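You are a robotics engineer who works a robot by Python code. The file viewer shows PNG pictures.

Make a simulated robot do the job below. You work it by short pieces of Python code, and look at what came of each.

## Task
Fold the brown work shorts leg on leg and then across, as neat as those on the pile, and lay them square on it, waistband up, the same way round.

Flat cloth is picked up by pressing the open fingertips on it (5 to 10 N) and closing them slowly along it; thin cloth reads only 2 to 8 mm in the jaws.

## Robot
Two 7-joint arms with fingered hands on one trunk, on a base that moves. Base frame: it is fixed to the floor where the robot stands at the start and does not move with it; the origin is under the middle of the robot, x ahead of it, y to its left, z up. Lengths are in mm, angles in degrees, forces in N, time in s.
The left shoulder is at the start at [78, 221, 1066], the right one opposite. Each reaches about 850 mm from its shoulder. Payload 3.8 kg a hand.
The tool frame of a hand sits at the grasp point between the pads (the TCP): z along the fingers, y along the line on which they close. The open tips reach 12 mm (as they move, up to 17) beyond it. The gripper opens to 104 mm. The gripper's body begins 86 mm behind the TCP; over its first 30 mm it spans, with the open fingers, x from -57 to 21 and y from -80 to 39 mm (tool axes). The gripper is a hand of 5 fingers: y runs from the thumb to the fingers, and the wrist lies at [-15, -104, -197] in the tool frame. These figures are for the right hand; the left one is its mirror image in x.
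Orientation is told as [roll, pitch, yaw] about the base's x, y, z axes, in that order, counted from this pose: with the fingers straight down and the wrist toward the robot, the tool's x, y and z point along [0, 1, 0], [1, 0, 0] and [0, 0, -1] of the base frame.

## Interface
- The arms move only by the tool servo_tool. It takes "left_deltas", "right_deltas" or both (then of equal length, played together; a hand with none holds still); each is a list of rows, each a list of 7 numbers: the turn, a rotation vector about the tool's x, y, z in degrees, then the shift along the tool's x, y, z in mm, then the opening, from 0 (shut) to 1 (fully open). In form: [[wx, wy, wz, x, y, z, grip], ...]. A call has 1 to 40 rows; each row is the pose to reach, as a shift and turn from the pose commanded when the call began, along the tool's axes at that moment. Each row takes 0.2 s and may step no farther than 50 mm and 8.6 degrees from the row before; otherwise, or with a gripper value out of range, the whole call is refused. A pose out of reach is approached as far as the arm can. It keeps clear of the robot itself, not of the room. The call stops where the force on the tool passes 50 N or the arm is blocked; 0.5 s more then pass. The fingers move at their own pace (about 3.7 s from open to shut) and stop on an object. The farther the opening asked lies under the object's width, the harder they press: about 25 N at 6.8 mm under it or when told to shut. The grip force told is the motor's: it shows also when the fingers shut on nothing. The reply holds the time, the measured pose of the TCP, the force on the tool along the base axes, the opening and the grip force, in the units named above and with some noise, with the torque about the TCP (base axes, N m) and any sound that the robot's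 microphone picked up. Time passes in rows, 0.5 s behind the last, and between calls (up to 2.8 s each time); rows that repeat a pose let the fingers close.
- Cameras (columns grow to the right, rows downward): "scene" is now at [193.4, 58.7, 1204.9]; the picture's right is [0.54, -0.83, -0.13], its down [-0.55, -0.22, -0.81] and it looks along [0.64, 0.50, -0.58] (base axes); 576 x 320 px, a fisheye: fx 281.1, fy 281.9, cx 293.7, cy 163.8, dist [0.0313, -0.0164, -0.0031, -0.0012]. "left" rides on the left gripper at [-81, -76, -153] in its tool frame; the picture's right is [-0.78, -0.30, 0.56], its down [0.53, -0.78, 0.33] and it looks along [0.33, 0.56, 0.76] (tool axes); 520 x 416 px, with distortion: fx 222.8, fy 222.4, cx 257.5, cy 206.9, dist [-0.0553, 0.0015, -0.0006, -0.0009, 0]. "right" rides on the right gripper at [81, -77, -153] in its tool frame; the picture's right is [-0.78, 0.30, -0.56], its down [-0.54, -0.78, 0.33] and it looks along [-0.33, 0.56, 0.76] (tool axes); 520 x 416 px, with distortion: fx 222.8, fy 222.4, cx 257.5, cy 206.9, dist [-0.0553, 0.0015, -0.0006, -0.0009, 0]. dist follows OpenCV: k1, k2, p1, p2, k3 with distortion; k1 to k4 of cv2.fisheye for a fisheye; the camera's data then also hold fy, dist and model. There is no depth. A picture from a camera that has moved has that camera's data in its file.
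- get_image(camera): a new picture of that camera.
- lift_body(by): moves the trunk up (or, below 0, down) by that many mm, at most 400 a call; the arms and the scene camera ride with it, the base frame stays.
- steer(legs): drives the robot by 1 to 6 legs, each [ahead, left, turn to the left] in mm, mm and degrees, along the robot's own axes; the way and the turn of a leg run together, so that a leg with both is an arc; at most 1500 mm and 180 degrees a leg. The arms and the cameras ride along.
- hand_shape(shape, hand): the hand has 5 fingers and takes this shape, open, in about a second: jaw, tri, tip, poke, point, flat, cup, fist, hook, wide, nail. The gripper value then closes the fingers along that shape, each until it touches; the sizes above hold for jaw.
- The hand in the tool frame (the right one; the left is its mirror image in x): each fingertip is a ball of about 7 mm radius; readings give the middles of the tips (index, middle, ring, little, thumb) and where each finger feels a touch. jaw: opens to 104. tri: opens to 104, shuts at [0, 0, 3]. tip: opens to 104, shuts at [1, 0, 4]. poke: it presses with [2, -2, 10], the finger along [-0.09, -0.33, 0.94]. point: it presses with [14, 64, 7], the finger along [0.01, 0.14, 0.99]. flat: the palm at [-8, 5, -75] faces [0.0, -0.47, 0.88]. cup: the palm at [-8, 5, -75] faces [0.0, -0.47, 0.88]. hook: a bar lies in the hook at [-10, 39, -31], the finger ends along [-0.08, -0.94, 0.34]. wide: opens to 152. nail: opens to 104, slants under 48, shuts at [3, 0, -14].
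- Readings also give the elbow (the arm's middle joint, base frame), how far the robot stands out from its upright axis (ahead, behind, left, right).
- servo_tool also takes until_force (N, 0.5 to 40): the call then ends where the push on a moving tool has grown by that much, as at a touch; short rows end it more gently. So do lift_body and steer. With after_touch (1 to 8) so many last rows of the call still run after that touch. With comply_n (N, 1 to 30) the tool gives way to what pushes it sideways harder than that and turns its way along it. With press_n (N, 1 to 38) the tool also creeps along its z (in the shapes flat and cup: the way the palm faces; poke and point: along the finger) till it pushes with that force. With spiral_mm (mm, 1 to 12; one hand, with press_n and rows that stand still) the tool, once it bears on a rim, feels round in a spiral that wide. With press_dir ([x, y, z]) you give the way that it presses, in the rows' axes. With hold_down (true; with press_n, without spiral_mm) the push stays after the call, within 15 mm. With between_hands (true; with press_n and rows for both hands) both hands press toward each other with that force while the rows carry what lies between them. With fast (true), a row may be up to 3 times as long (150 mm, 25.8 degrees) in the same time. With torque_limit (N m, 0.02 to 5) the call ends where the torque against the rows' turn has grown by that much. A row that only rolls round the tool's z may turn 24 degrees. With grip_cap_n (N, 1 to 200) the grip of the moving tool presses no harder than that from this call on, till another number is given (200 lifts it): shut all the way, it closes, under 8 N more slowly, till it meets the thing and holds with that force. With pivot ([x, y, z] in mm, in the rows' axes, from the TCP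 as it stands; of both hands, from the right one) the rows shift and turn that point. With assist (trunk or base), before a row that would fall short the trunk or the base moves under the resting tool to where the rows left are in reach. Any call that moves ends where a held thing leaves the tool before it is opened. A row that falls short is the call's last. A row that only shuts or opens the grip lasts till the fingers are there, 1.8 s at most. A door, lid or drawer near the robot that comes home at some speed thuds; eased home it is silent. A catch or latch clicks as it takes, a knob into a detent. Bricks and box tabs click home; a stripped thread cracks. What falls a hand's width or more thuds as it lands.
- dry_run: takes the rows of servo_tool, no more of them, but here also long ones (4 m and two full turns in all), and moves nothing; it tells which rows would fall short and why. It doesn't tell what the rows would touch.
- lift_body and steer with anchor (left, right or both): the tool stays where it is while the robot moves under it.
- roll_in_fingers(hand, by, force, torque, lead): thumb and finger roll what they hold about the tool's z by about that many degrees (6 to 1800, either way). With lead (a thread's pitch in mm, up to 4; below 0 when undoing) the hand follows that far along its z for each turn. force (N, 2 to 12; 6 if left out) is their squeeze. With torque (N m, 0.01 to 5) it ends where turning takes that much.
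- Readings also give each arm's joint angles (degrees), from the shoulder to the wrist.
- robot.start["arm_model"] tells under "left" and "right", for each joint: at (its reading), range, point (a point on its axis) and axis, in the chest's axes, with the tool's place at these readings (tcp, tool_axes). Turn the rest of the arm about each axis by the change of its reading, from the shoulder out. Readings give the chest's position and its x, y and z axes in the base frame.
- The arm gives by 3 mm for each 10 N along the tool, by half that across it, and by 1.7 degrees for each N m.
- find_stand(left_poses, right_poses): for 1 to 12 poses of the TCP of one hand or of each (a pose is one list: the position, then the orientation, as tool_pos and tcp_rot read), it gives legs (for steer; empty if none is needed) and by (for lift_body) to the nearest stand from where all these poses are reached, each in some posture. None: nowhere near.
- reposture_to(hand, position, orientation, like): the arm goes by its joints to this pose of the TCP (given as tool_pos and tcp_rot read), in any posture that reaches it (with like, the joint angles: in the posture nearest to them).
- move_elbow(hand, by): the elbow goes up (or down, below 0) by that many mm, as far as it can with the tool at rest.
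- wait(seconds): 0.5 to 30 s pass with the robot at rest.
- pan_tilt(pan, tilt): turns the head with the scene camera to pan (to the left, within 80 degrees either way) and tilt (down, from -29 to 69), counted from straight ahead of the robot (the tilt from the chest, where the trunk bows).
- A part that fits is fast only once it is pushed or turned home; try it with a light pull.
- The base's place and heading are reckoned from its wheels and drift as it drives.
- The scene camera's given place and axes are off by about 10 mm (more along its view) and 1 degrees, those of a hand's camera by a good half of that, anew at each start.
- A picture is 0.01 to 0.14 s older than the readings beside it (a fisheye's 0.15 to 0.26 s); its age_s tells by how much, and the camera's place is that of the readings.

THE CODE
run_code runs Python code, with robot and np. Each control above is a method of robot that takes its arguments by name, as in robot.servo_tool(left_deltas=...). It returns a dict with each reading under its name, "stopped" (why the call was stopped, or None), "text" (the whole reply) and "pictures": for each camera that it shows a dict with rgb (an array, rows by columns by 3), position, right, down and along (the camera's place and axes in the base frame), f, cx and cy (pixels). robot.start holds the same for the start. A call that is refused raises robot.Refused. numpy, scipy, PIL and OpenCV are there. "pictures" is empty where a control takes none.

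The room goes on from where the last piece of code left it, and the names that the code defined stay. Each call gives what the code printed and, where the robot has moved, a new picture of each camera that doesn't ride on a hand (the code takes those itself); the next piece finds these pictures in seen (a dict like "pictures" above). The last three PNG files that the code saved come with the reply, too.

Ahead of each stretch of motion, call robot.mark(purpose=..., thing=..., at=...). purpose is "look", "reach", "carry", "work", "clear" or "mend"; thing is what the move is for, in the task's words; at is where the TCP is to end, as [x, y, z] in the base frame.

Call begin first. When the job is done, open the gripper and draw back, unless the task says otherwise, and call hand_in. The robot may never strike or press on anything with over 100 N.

Request:
begin()

```text
The code runs in /workdir/runs/start0.
time: 0.0
left_tool_pos: [405.3, 438.7, 1131.4]
left_tcp_rot: [-0.3, 0.4, 0.3]
left_contact_force: [0.0, 0.0, 0.0]
left_ft_torque: [0.0, 0.0, 0.0]
left_finger_gap: 103.7
left_gripper_force: 0.1
left_shape: jaw
left_fingertips: [[-6.1, 57.7, 2.8], [10.5, 58.1, 3.7], [28.1, 60.2, 0.3], [43.2, 57.4, -18.7], [-0.9, -59.2, 2.0]]
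left_joint angles: [-15.8, 88.6, 79.4, 107.0, 93.4, -102.9, 16.4]
left_elbow: [92.9, 513.9, 1082.0]
right_tool_pos: [422.5, 73.1, 1121.1]
right_tcp_rot: [0.1, 0.1, 0.5]
right_contact_force: [0.0, 0.0, 0.0]
right_ft_torque: [0.0, 0.0, 0.0]
right_finger_gap: 103.7
right_gripper_force: 0.0
right_shape: jaw
right_fingertips: [[5.6, 58.4, 2.4], [-10.7, 58.9, 4.7], [-27.8, 58.6, 0.1], [-43.5, 57.2, -19.1], [0.0, -59.5, 2.0]]
right_joint angles: [142.3, 14.4, -82.2, 99.7, -87.1, 97.4, -94.7]
right_elbow: [303.0, -264.9, 1249.0]
trunk travel left (down, up): [-153.0, 303.0]
robot x, y, heading: [4.2, -0.8, -0.1]
stands out: [500.0, 320.0, 570.0, 320.0]
chest position: [39.3, -0.1, 1074.9]
chest axes: [[0.9711, -0.0001, -0.2385], [0.0, 1.0, -0.0001], [0.2385, 0.0001, 0.9711]]
head pan, tilt: [33.5, 24.0]
at 0 s; pictures: scene
```

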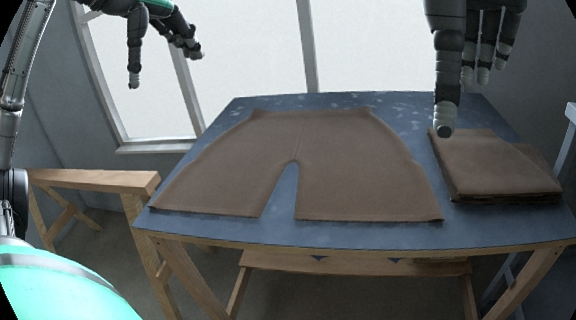

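```python
import numpy as np, cv2, json
from PIL import Image
print(robot.start.keys())
for k,v in robot.start.items():
    if k not in ('pictures','text'): print(k, v)
P={}
for c in ['scene','left','right']:
    r=robot.get_image(camera=c)
    p=r['pictures'][c]
    P[c]=p
    print(c,{k:v for k,v in p.items() if k!='rgb'})
    im=Image.fromarray(p['rgb'])
    s=3 if c=='scene' else 2
    im.resize((im.width*s,im.height*s),Image.LANCZOS).save(f'{c}0.png')
```

```text
dict_keys(['stopped', 'text', 'time', 'left_tool_pos', 'left_tcp_rot', 'left_contact_force', 'left_ft_torque', 'left_finger_gap', 'left_gripper_force', 'left_shape', 'left_fingertips', 'left_joint angles', 'left_elbow', 'right_tool_pos', 'right_tcp_rot', 'right_contact_force', 'right_ft_torque', 'right_finger_gap', 'right_gripper_force', 'right_shape', 'right_fingertips', 'right_joint angles', 'right_elbow', 'trunk travel left (down, up)', 'robot x, y, heading', 'stands out', 'chest position', 'chest axes', 'head pan, tilt', 'pictures', 'arm_model'])
stopped None
time 0.0
left_tool_pos [405.3, 438.7, 1131.4]
left_tcp_rot [-0.3, 0.4, 0.3]
left_contact_force [0.0, 0.0, 0.0]
left_ft_torque [0.0, 0.0, 0.0]
left_finger_gap 103.7
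left_gripper_force 0.1
left_shape jaw
left_fingertips [[-6.1, 57.7, 2.8], [10.5, 58.1, 3.7], [28.1, 60.2, 0.3], [43.2, 57.4, -18.7], [-0.9, -59.2, 2.0]]
left_joint angles [-15.8, 88.6, 79.4, 107.0, 93.4, -102.9, 16.4]
left_elbow [92.9, 513.9, 1082.0]
right_tool_pos [422.5, 73.1, 1121.1]
right_tcp_rot [0.1, 0.1, 0.5]
right_contact_force [0.0, 0.0, 0.0]
right_ft_torque [0.0, 0.0, 0.0]
right_finger_gap 103.7
right_gripper_force 0.0
right_shape jaw
right_fingertips [[5.6, 58.4, 2.4], [-10.7, 58.9, 4.7], [-27.8, 58.6, 0.1], [-43.5, 57.2, -19.1], [0.0, -59.5, 2.0]]
right_joint angles [142.3, 14.4, -82.2, 99.7, -87.1, 97.4, -94.7]
right_elbow [303.0, -264.9, 1249.0]
trunk travel left (down, up) [-153.0, 303.0]
robot x, y, heading [4.2, -0.8, -0.1]
stands out [500.0, 320.0, 570.0, 320.0]
chest position [39.3, -0.1, 1074.9]
chest axes [[0.9711, -0.0001, -0.2385], [0.0, 1.0, -0.0001], [0.2385, 0.0001, 0.9711]]
head pan, tilt [33.5, 24.0]
arm_model {'left': {'at': [-15.76, 88.58, 79.41, 107.03, 93.41, -102.86, 16.45], 'range': [[-66.0, 170.0], [-23.0, 147.0], [-147.0, 147.0], [2.0, 144.0], [-164.0, 164.0], [-115.0, 115.0], [-172.0, 172.0]], 'point': [[39.7, 151.9, 0.2], [39.7, 221.0, 0.2], [39.1, 308.5, -1.8], [50.8, 513.6, 19.8], [99.2, 513.8, 117.5], [194.2, 453.7, 310.1], [236.6, 453.7, 275.0]], 'axis': [[0.0, -1.0, -0.0001], [0.9625, 0.0001, -0.2713], [0.0068, -0.9997, 0.0238], [0.8962, -0.0045, -0.4436], [-0.4261, 0.2695, -0.8636], [-0.1765, -0.961, -0.2128], [-0.7702, 0.0002, 0.6378]], 'slides': [False, False, False, False, False, False, False], 'tcp': [341.5, 438.4, 142.5], 'tool_axes': [[-0.0043, 1.0, -0.0054], [0.9729, 0.0054, 0.2313], [0.2313, -0.0043, -0.9729]]}, 'right': {'at': [142.29, 14.38, -82.2, 99.74, -87.07, 97.42, -94.72], 'range': [[-66.0, 170.0], [-23.0, 147.0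], [-147.0, 147.0], [2.0, 144.0], [-164.0, 164.0], [-115.0, 115.0], [-172.0, 172.0]], 'point': [[39.7, -152.2, 0.2], [39.7, -221.2, 0.2], [91.6, -243.0, 67.3], [213.9, -265.4, 232.2], [225.3, -164.2, 271.1], [212.5, 56.1, 303.3], [255.0, 56.5, 268.4]], 'axis': [[0.0, -1.0, -0.0001], [0.7913, 0.0001, -0.6115], [0.5923, -0.2484, 0.7664], [-0.8045, -0.1316, 0.5791], [-0.0578, 0.9879, 0.1442], [-0.6314, 0.0757, -0.7717], [0.7743, 0.007, -0.6328]], 'slides': [False, False, False, False, False, False, False], 'tcp': [360.6, 72.5, 136.5], 'tool_axes': [[-0.0095, 1.0, -0.0006], [0.9713, 0.0094, 0.2376], [0.2375, 0.0017, -0.9714]]}}
scene {'position': array([ 193.4,   58.7, 1204.9]), 'right': array([ 0.5359, -0.834 , -0.1315]), 'down': array([-0.5472, -0.2244, -0.8064]), 'along': array([ 0.643 ,  0.5041, -0.5766]), 'f': 281.1, 'cx': 293.7, 'cy': 163.8, 'fy': 281.9, 'dist': array([ 0.0313, -0.0164, -0.0031, -0.0012]), 'model': 'fisheye', 'age_s': 0.189}
left {'position': array([ 330.4,  358. , 1285.2]), 'right': array([-0.2965, -0.7805, -0.5504]), 'down': array([-0.7817,  0.5294, -0.3296]), 'along': array([ 0.5486,  0.3325, -0.7671]), 'f': 222.8, 'cx': 257.5, 'cy': 206.9, 'fy': 222.4, 'dist': array([-0.0553,  0.0015, -0.0006, -0.0009,  0.    ]), 'model': 'radial', 'age_s': 0.109}
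right {'position': array([ 345.1,  153.3, 1273.5]), 'right': array([ 0.3033, -0.7736,  0.5563]), 'down': array([-0.7723, -0.5416, -0.3321]), 'along': array([ 0.5582, -0.329 , -0.7617]), 'f': 222.8, 'cx': 257.5, 'cy': 206.9, 'fy': 222.4, 'dist': array([-0.0553,  0.0015, -0.0006, -0.0009,  0.    ]), 'model': 'radial', 'age_s': 0.136}
at 0 s; pictures: scene0.png, left0.png, right0.png
```

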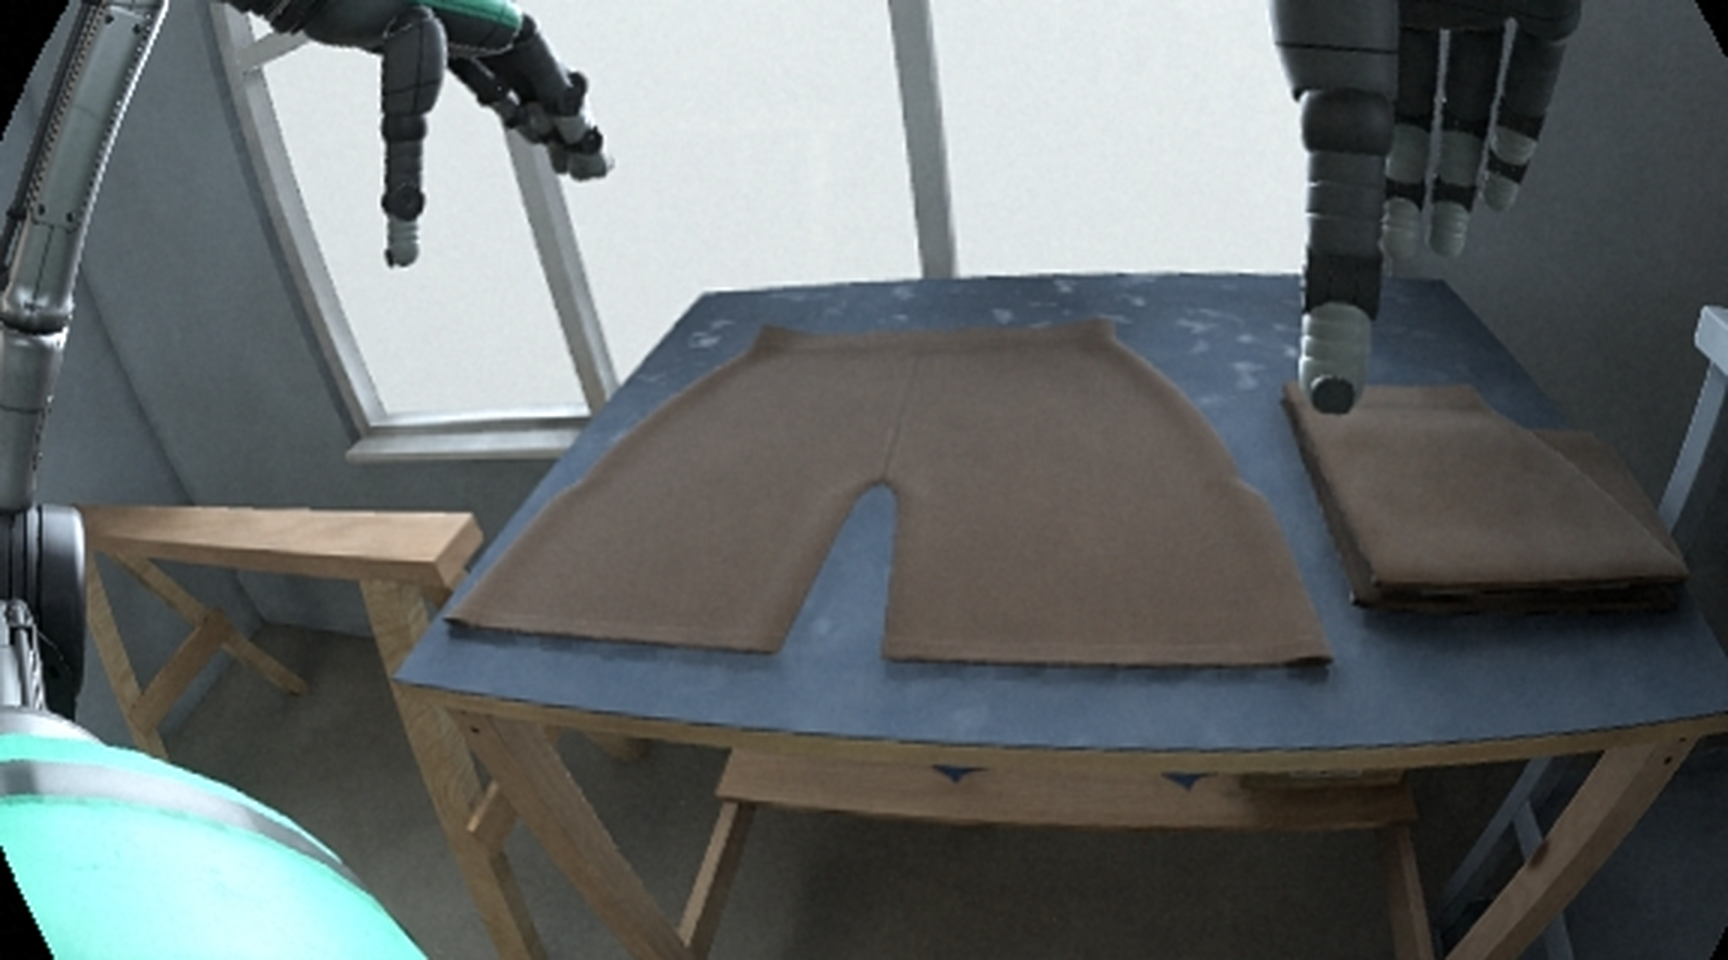

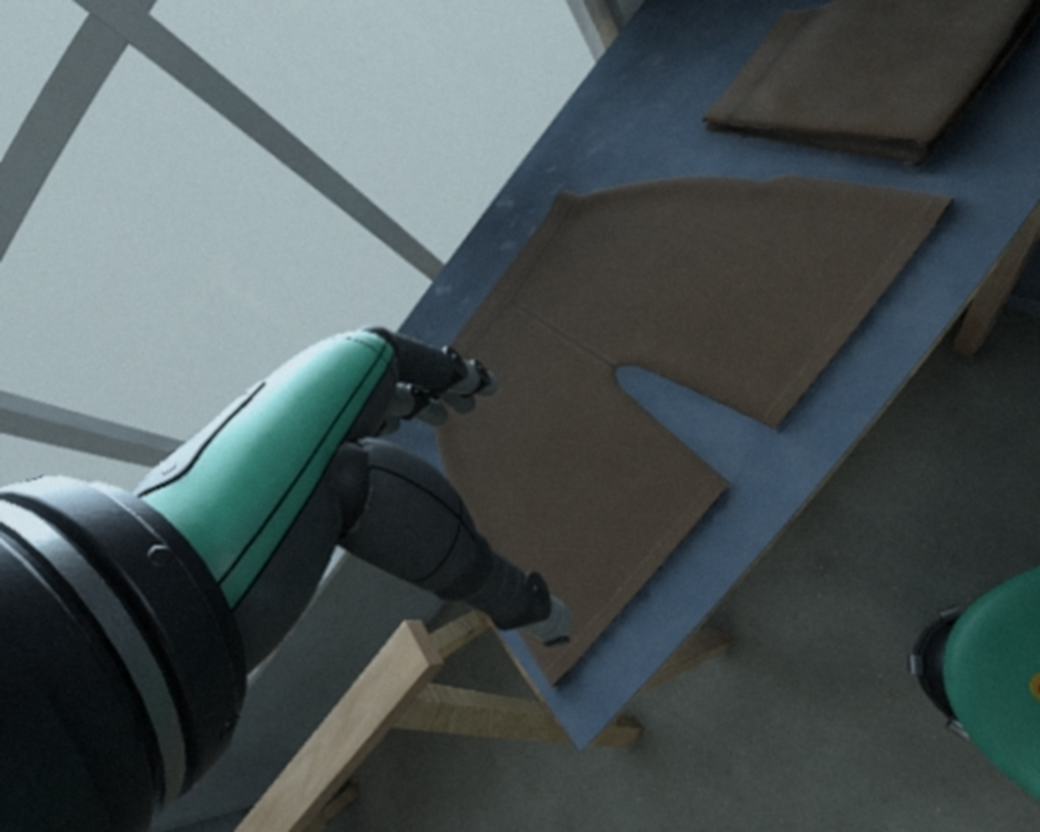

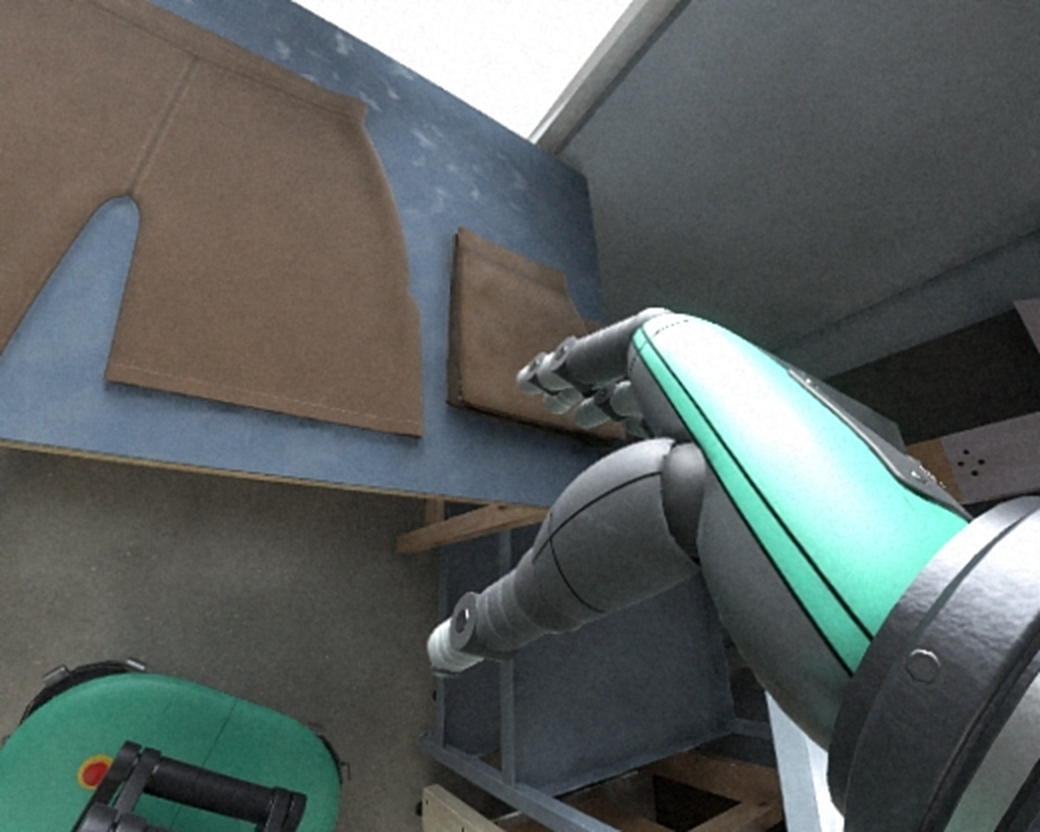

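```python
def Kof(p): return np.array([[p['f'],0,p['cx']],[0,p['fy'],p['cy']],[0,0,1.]])
def Rof(p): return np.array([p['right'],p['down'],p['along']],float)
def ray(p,u,v):
    pts=np.array([[[u,v]]],float)
    if p['model']=='fisheye':
        n=cv2.fisheye.undistortPoints(pts,Kof(p),np.array(p['dist'],float))[0,0]
    else:
        n=cv2.undistortPointsIter(pts,Kof(p),np.array(p['dist'],float),None,None,(3,100,1e-9))[0,0]
    d=Rof(p).T@np.array([n[0],n[1],1.]); return d/np.linalg.norm(d)
def onz(p,u,v,z):
    d=ray(p,u,v); o=np.array(p['position'],float); return o+d*(z-o[2])/d[2]
def proj(p,X):
    X=np.atleast_2d(np.array(X,float)); c=(X-np.array(p['position']))@Rof(p).T
    k=np.array(p['dist'],float)
    if p['model']=='fisheye':
        r=np.hypot(c[:,0],c[:,1]); th=np.arctan2(r,c[:,2])
        td=th*(1+k[0]*th**2+k[1]*th**4+k[2]*th**6+k[3]*th**8)
        x=td*c[:,0]/np.maximum(r,1e-9); y=td*c[:,1]/np.maximum(r,1e-9)
        bad=th>1.5
    else:
        z=np.maximum(c[:,2],1e-6); a=c[:,0]/z; b=c[:,1]/z; r2=a*a+b*b
        g=1+k[0]*r2+k[1]*r2**2+k[4]*r2**3
        x=a*g+2*k[2]*a*b+k[3]*(r2+2*a*a); y=b*g+k[2]*(r2+2*b*b)+2*k[3]*a*b
        bad=(c[:,2]<=0)|(r2>4.5)
    uv=np.stack([p['f']*x+p['cx'],p['fy']*y+p['cy']],1); uv[bad]=-1000
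    return uv
def tri(obs):
    A=np.zeros((3,3));b=np.zeros(3)
    for p,u,v in obs:
        d=ray(p,u,v);M=np.eye(3)-np.outer(d,d);A+=M;b+=M@np.array(p['position'])
    X=np.linalg.solve(A,b)
    res=[np.linalg.norm(np.cross(X-np.array(p['position']),ray(p,u,v))) for p,u,v in obs]
    return X,res
S,L,R=P['scene'],P['left'],P['right']
def s3(u,v): return (S,(u+.5)/3-.5,(v+.5)/3-.5)
def l2(u,v): return (L,(u+.5)/2-.5,(v+.5)/2-.5)
def r2(u,v): return (R,(u+.5)/2-.5,(v+.5)/2-.5)
pts={'hemRout':[s3(1333,660),l2(952,198),r2(421,436)],
'hemRin':[s3(884,657),l2(779,429),r2(106,379)],
'hemLin':[s3(778,652),l2(730,485)],
'hemLout':[s3(446,620),l2(555,685)],
'crotch':[s3(880,483),l2(616,370),r2(128,196)],
'waistR':[s3(1112,319),l2(558,193),r2(366,100)],
'tableNL':[s3(395,680),l2(582,750)],
'pileFL':[s3(1284,384),l2(705,120),r2(461,227)],
}
for k,o in pts.items():
    X,res=tri(o);print(k,X.round(1),np.round(res,1))
```

```text
hemRout [587.6  46.3 809.8] [8.1 2.6 9.4]
hemRin [469.6 307.7 822.2] [10.6  3.5 12.3]
hemLin [453.2 373.1 808.2] [1.6 1.6]
hemLout [344.7 627.8 819.8] [1.6 1.6]
crotch [628.7 413.9 823. ] [11.3  2.5 12.6]
waistR [995.2 352.  814.9] [14.3  4.6 15.9]
tableNL [282.1 627.6 807.8] [1.3 1.3]
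pileFL [887.9 141.  831.2] [ 8.9  3.7 10.3]
at 0 s; pictures: none, as the robot has not moved
```

```python
def ortho(p,z,xr=(200,1200),yr=(-300,900),sc=1.0,grid=100,org=(0,0),ang=0):
    # up = +x', left = +y'
    xs=np.arange(xr[1],xr[0],-1/sc); ys=np.arange(yr[1],yr[0],-1/sc)
    Y,X=np.meshgrid(ys,xs)
    c,s=np.cos(np.radians(ang)),np.sin(np.radians(ang))
    W=np.stack([org[0]+c*X.ravel()-s*Y.ravel(),org[1]+s*X.ravel()+c*Y.ravel(),np.full(X.size,z)],1)
    uv=proj(p,W).astype(np.float32)
    im=cv2.remap(p['rgb'],uv[:,0].reshape(X.shape),uv[:,1].reshape(X.shape),cv2.INTER_CUBIC)
    im=np.ascontiguousarray(im)
    if grid:
        ov=im.copy()
        for x in range(int(np.ceil(xr[0]/grid)*grid),int(xr[1]),grid):
            r=int(round((xr[1]-x)*sc)); cv2.line(ov,(0,r),(im.shape[1],r),(255,255,0),1); cv2.putText(im,str(x),(2,r-2),0,0.4,(255,255,0),1);cv2.putText(ov,str(x),(2,r-2),0,0.4,(255,255,0),1)
        for y in range(int(np.ceil(yr[0]/grid)*grid),int(yr[1]),grid):
            cc=int(round((yr[1]-y)*sc)); cv2.line(ov,(cc,0),(cc,im.shape[0]),(255,255,0),1); cv2.putText(im,str(y),(cc+2,12),0,0.4,(255,255,0),1);cv2.putText(ov,str(y),(cc+2,12),0,0.4,(255,255,0),1)
        im=cv2.addWeighted(im,0.75,ov,0.25,0)
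    return im
def gam(im,g=0.7): return (255*(im/255.)**g).astype(np.uint8)
for n,p in P.items():
    Image.fromarray(gam(ortho(p,812,xr=(200,1250),yr=(-400,950)))).save(f'o_{n}.png')
```

```text
at 0 s; pictures: o_scene.png, o_left.png, o_right.png
```

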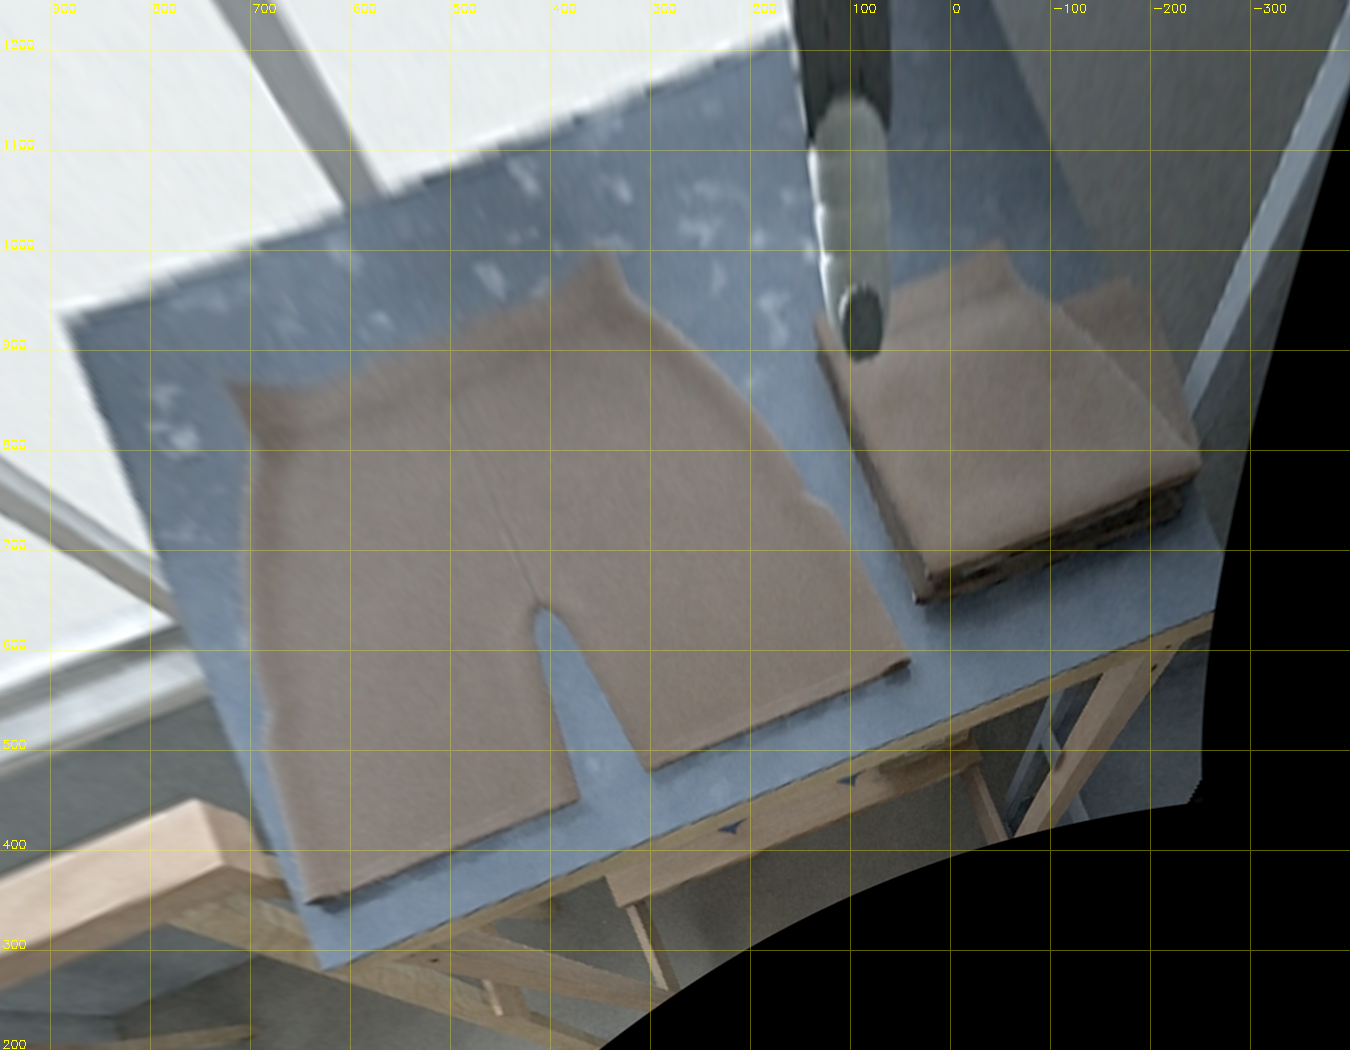

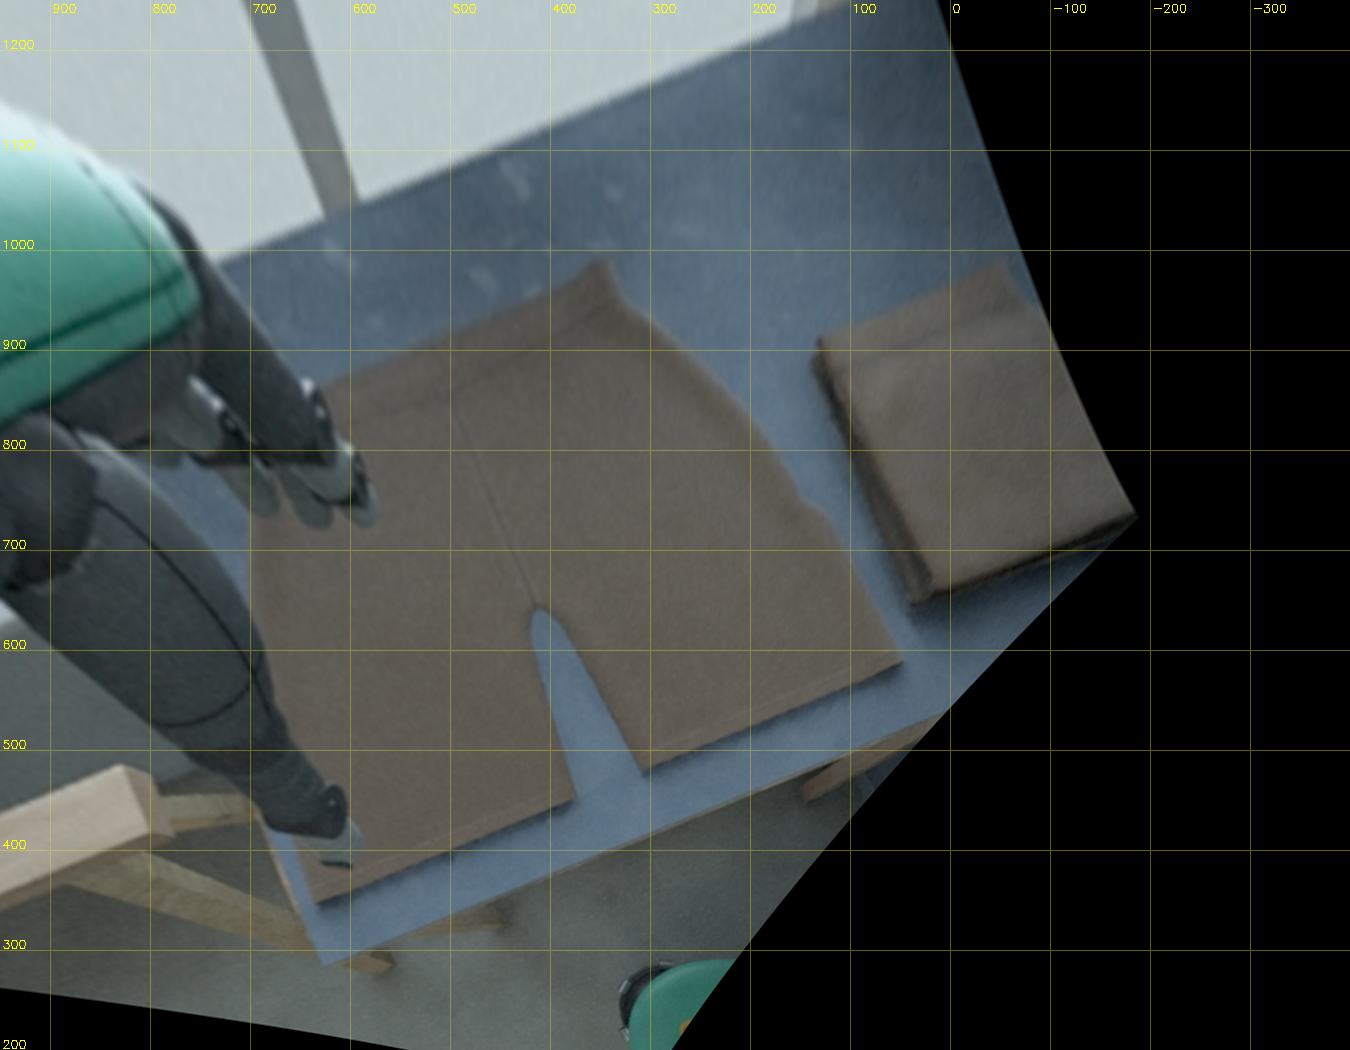

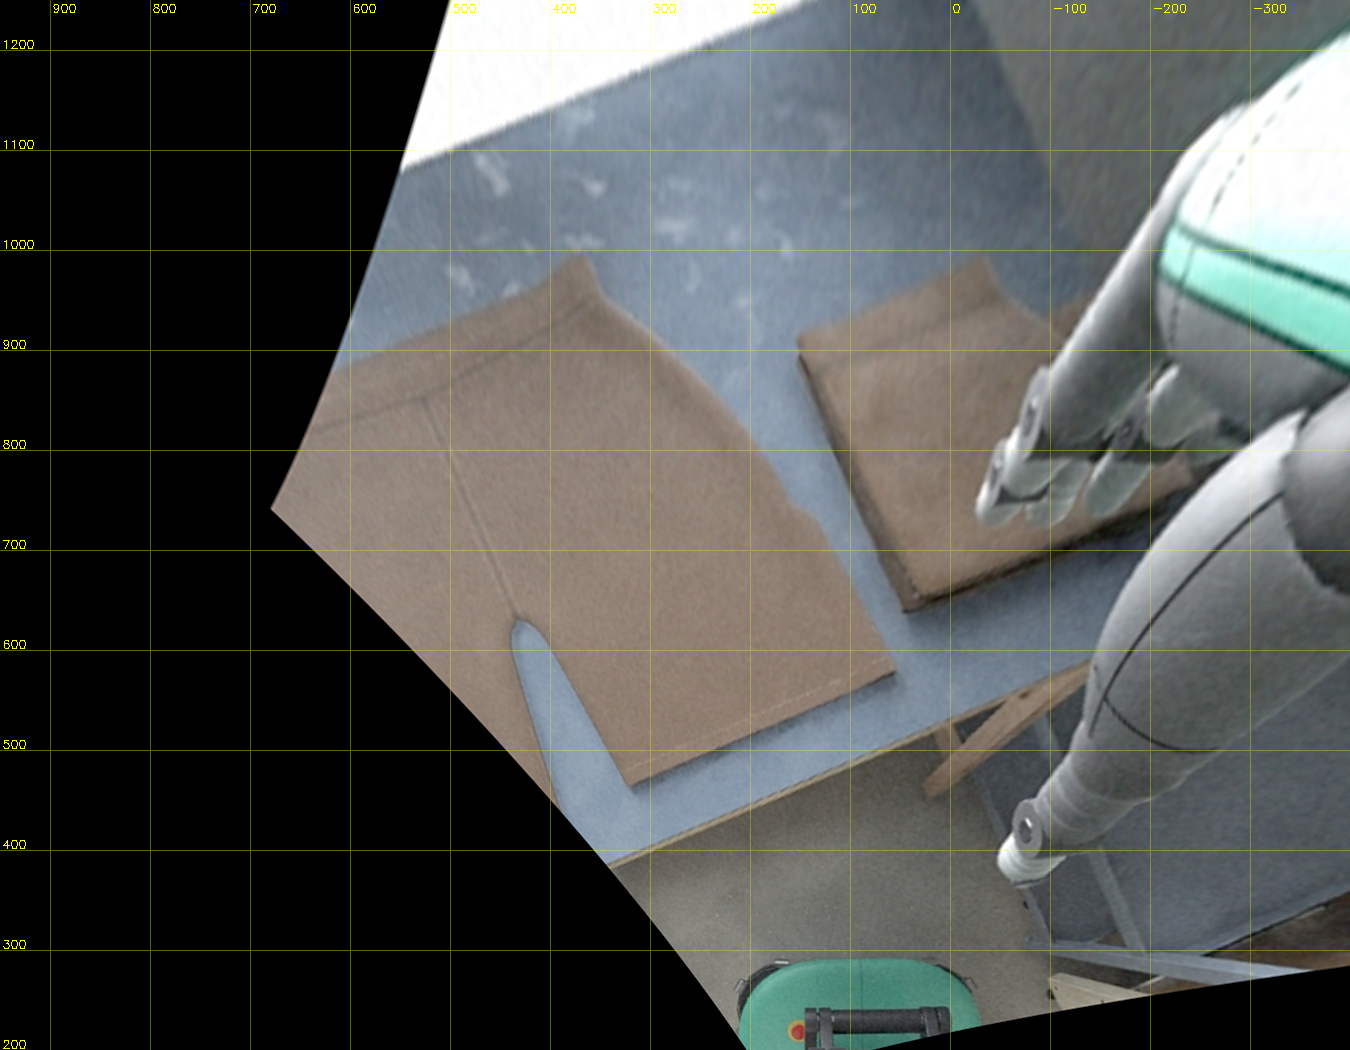

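```python
def avg(c,n=6):
    ims=[];
    for i in range(n):
        r=robot.get_image(camera=c); p=r['pictures'][c]; ims.append(p['rgb'].astype(np.float32))
    q=dict(p); q['rgb']=np.clip(np.mean(ims,0)+.5,0,255).astype(np.uint8); q['t']=r.get('time')
    return q
def crop(p,box,s,name,g=0.7):
    im=Image.fromarray(gam(p['rgb'],g)).crop(box); im=im.resize((im.width*s,im.height*s),Image.BICUBIC); im.save(name)
A0={c:avg(c) for c in ['scene','left','right']}
print([A0[c]['t'] for c in A0])
crop(A0['scene'],(400,100,576,240),8,'a.png')
crop(A0['right'],(160,30,340,240),6,'b.png')
crop(A0['left'],(330,0,520,130),7,'c.png',0.55)
```

```text
[None, None, None]
at 0 s; pictures: a.png, b.png, c.png
```

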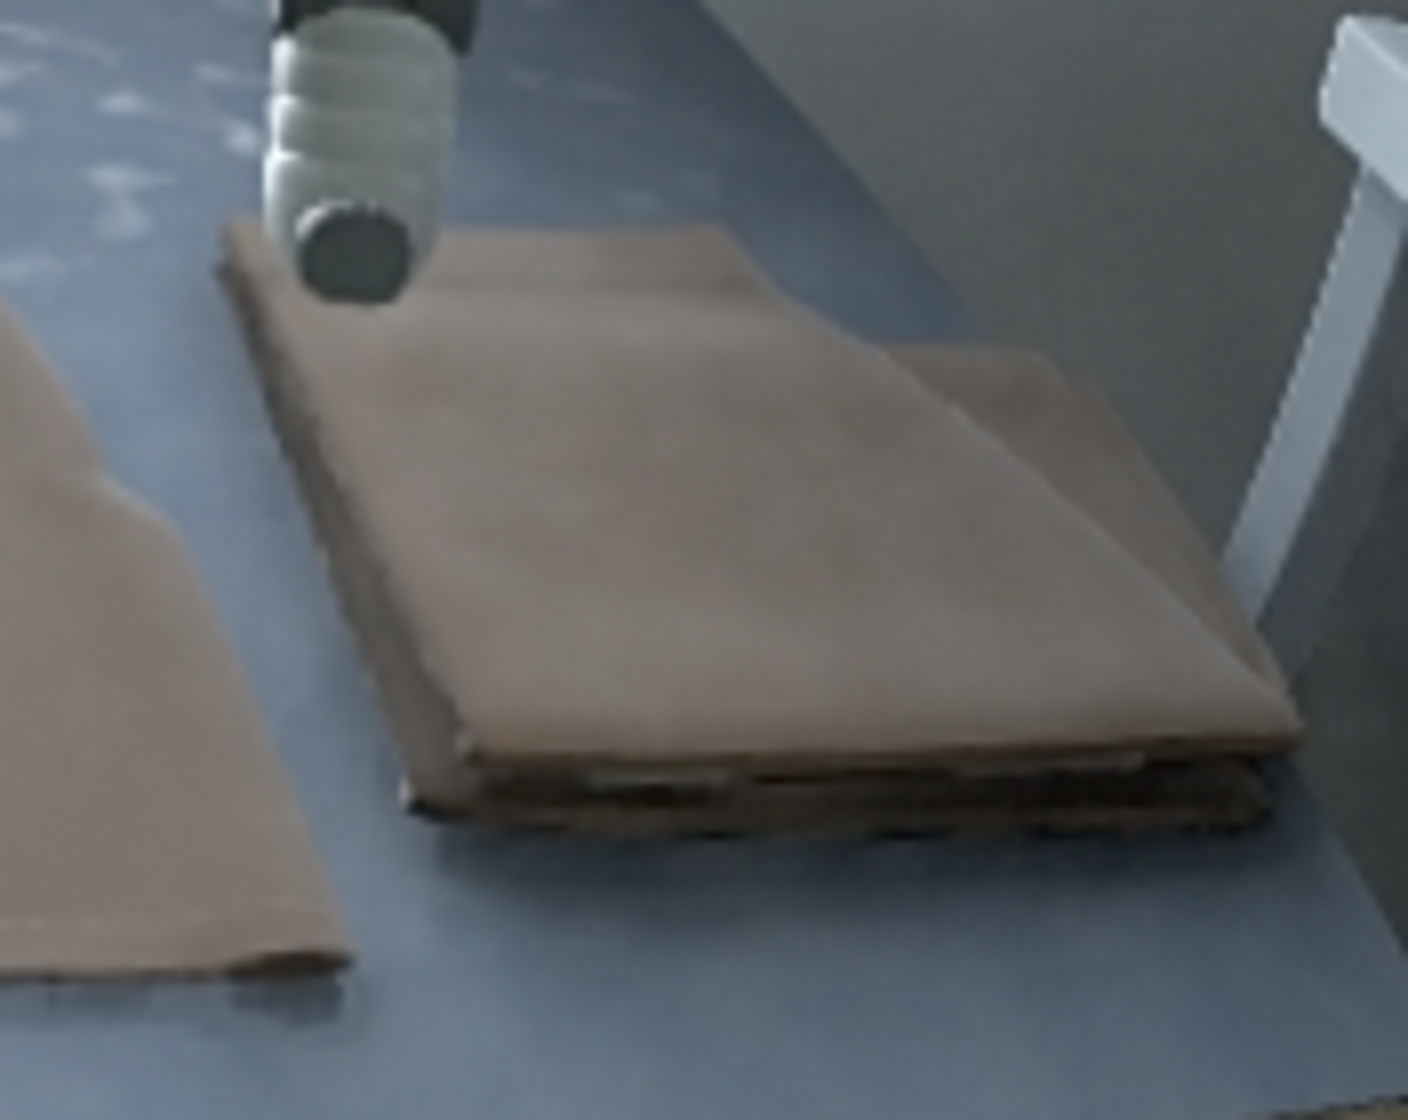

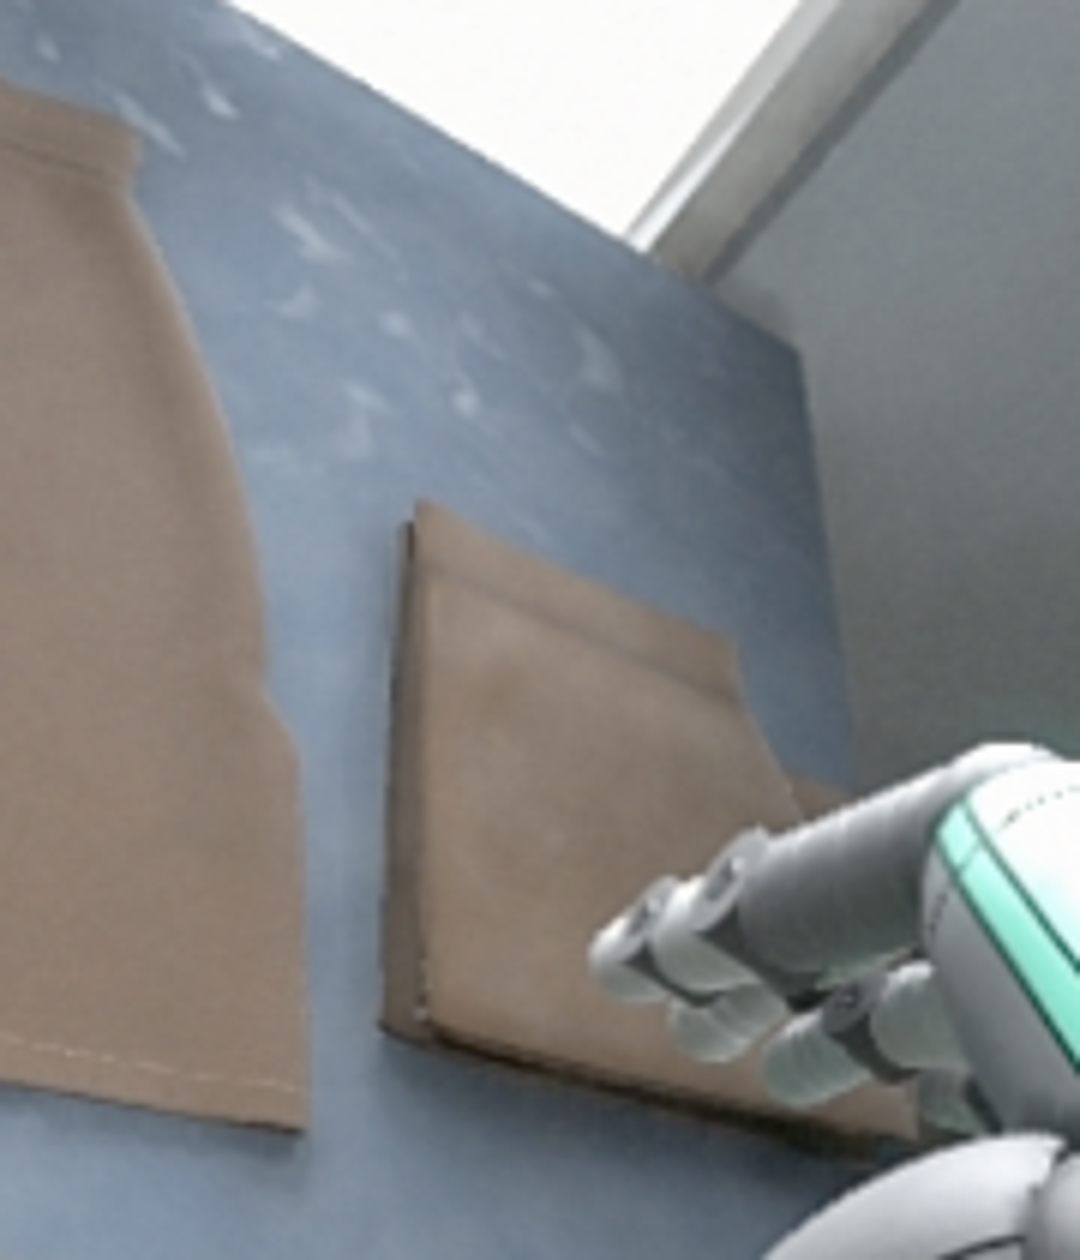

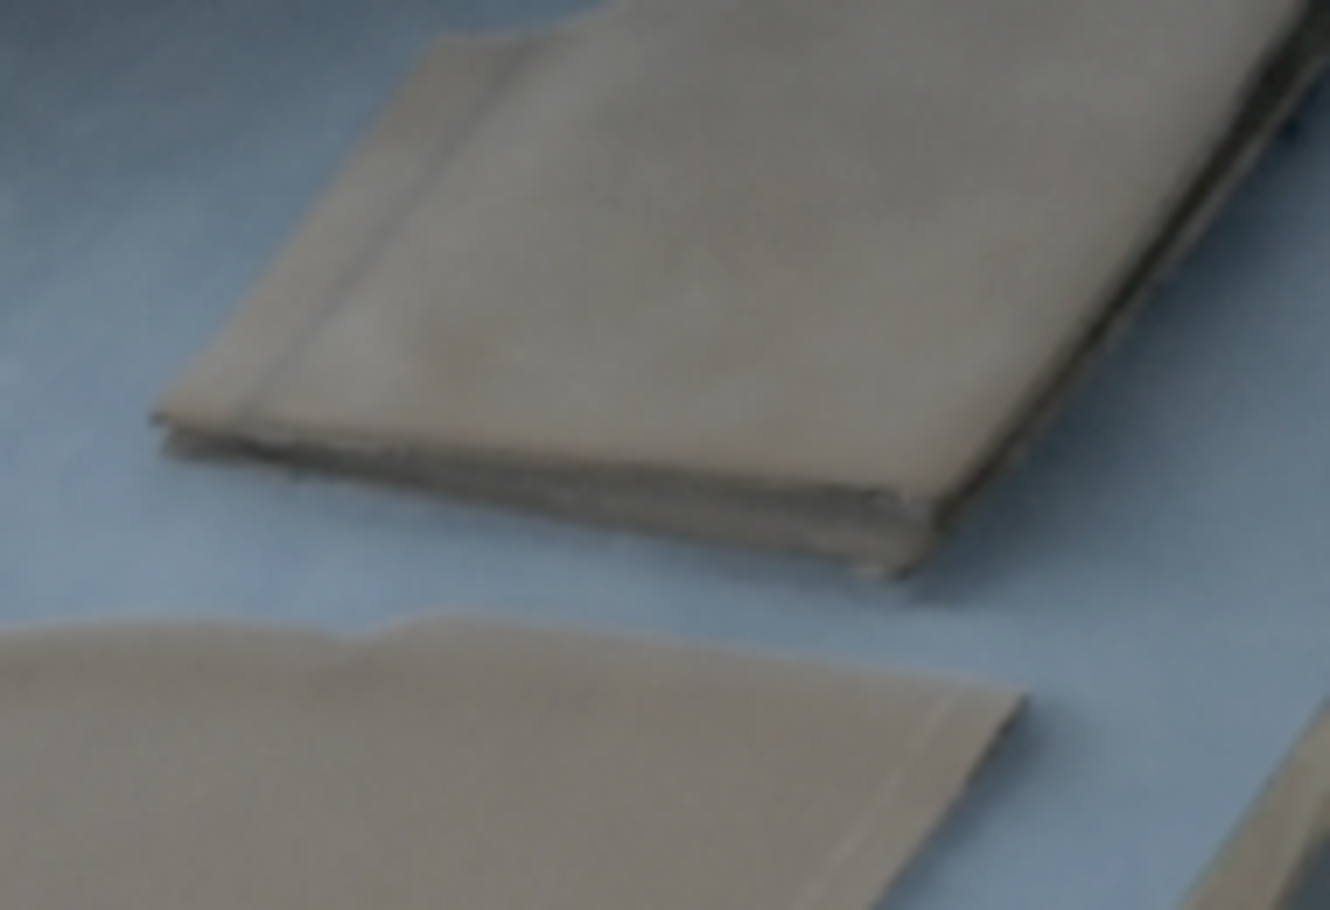

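```python
from scipy.optimize import least_squares
from scipy.spatial.transform import Rotation as Rot
def adj(p,x):
    q=dict(p); Rm=Rof(p); dR=Rot.from_rotvec(np.radians(x[3:6])).as_matrix()
    R2=dR@Rm
    q['position']=np.array(p['position'])+Rm.T@x[:3]; q['right'],q['down'],q['along']=R2
    return q
S,L,R=A0['scene'],A0['left'],A0['right']
def c_(box,s): return lambda u,v:(box[0]+(u+.5)/s-.5,box[1]+(v+.5)/s-.5)
a_=c_((400,100),8);b_=c_((160,30),6);cc_=c_((330,0),7);f3=c_((0,0),3);f2=c_((0,0),2)
ob={'hemRout':{'s':a_(352,962),'l':cc_(1030,695),'r':b_(306,1132)},
'hemRin':{'s':f3(884,657),'l':f2(779,429),'r':f2(106,379)},
'hemLin':{'s':f3(778,652),'l':f2(730,485)},
'hemLout':{'s':f3(446,620),'l':f2(555,685)},
'crotch':{'s':f3(880,483),'l':f2(616,370),'r':f2(128,196)},
'waistR':{'s':f3(1112,319),'l':f2(558,193),'r':b_(142,130)},
'tableNL':{'s':f3(395,680),'l':f2(582,750)},
'tableFR':{'s':f3(1442,280),'r':b_(800,350)},
'pileFL':{'s':a_(225,222),'l':cc_(152,415),'r':b_(422,497)},
'pileFR':{'s':a_(722,226),'l':cc_(437,36),'r':b_(735,635)},
'pileNL':{'s':a_(465,748),'l':cc_(925,503),'r':b_(425,1018)},
'pileNLlow':{'s':a_(405,797),'l':cc_(893,575),'r':b_(380,1025)},
'pileNR':{'s':a_(1300,735),'r':b_(915,1135)},
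'notch':{'s':a_(105,477),'l':cc_(350,638),'r':b_(268,690)},
'seamtop':{'l':f2(514,303),'r':f2(196,56)},
}
cams={'s':S,'l':L,'r':R}; names=list(ob)
X0=np.array([tri([(cams[c],*uv) for c,uv in ob[n].items()])[0] for n in names])
def resid(x):
    cs={c:adj(cams[c],x[6*i:6*i+6]) for i,c in enumerate('slr')}
    X=x[18:].reshape(-1,3); r=[]
    for j,n in enumerate(names):
        for c,uv in ob[n].items(): r+=list((proj(cs[c],X[j])[0]-uv)/0.6)
    r+=list(x[:6]/np.array([6,6,10,.7,.7,.7]))+list(x[6:12]/np.array([4,4,6,.45,.45,.45]))+list(x[12:18]/np.array([4,4,6,.45,.45,.45]))
    r.append((X[names.index('tableNL')][2]-X[names.index('tableFR')][2])/1.)
    return np.array(r)
sol=least_squares(resid,np.r_[np.zeros(18),X0.ravel()],loss='soft_l1')
print(sol.x[:18].reshape(3,6).round(2), np.abs(sol.fun).max())
CAL={'scene':sol.x[:6],'left':sol.x[6:12],'right':sol.x[12:18]}
XB=dict(zip(names,sol.x[18:].reshape(-1,3)))
for n in names: print(n,XB[n].round(1))
Sa,La,Ra=adj(S,CAL['scene']),adj(L,CAL['left']),adj(R,CAL['right'])
zt=XB['tableNL'][2]
e1=onz(Sa,*f3(395,680),zt);e2=onz(Sa,*f3(1700,714),zt);e3=onz(Sa,*f3(701,294),zt);e4=onz(Sa,*f3(1442,280),zt)
print(e1,e2,e3,e4, np.degrees(np.arctan2(e2[0]-e1[0],e1[1]-e2[1])),np.degrees(np.arctan2(e4[0]-e3[0],e3[1]-e4[1])),np.degrees(np.arctan2(e3[1]-e1[1],e3[0]-e1[0])))
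print('base button',tri([(La,*f2(1040,686)),(Ra,*f2(95,772))]))
print('base wheel',tri([(La,*f2(950,608)),(Ra,*f2(135,660))]))
for nm,uv in {'legR foot':(400,545)}.items(): print(nm,onz(Ra,*f2(*uv),0))
print('legR foot',onz(La,*f2(962,350),0),'legL foot',onz(La,*f2(722,642),0))
crop(A0['left'],(180,130,520,416),4,'a.png',0.5)
crop(A0['right'],(0,200,400,416),4,'b.png',0.6)
crop(A0['scene'],(100,200,576,320),4,'c.png',0.6)
```

```text
[[-5.4   0.92  3.59  0.17  0.17  0.49]
 [ 0.39  0.89 -8.55  0.16  0.23 -0.11]
 [ 1.34 -1.41 17.48  0.23 -0.33 -0.06]] 2.912703282704914
hemRout [581.6  47.4 817.9]
hemRin [472.2 305.9 815.7]
hemLin [447.1 373.6 811.2]
hemLout [339.9 635.2 813.4]
crotch [635.9 415.6 811. ]
waistR [1000.6  350.8  807.9]
tableNL [275.9 633.9 802.2]
tableFR [1319.9   -9.6  802.2]
pileFL [881.5 141.5 836.4]
pileFR [953.4 -31.1 839.3]
pileNL [640.1  33.  839.5]
pileNLlow [636.3  43.8 823.2]
pileNR [ 749.6 -222.9  834.5]
notch [746.4 149.8 816.8]
seamtop [837.3 497.3 823.5]
[276.06240653 633.70807559 802.23564481] [ 643.41020054 -236.6698291   802.23564481] [926.0650606  905.65740473 802.23564481] [1320.52651894   -9.75299771  802.23564481] 22.882444660226017 23.3117968397563 22.703550521815714
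base button (array([ 71.96062176, 141.59960125, 201.49131843]), [np.float64(5.029298420179615), np.float64(5.029298420179528)])
base wheel (array([228.05749224, 182.95237201, 179.77890102]), [np.float64(1.1412267146022148), np.float64(1.1412267146022874)])
legR foot [ 669.16234237 -221.75535513    0.        ]
legR foot [ 670.80056577 -215.44865825    0.        ] legL foot [317.84801039 618.14181497   0.        ]
at 0 s; pictures: a.png, b.png, c.png
```

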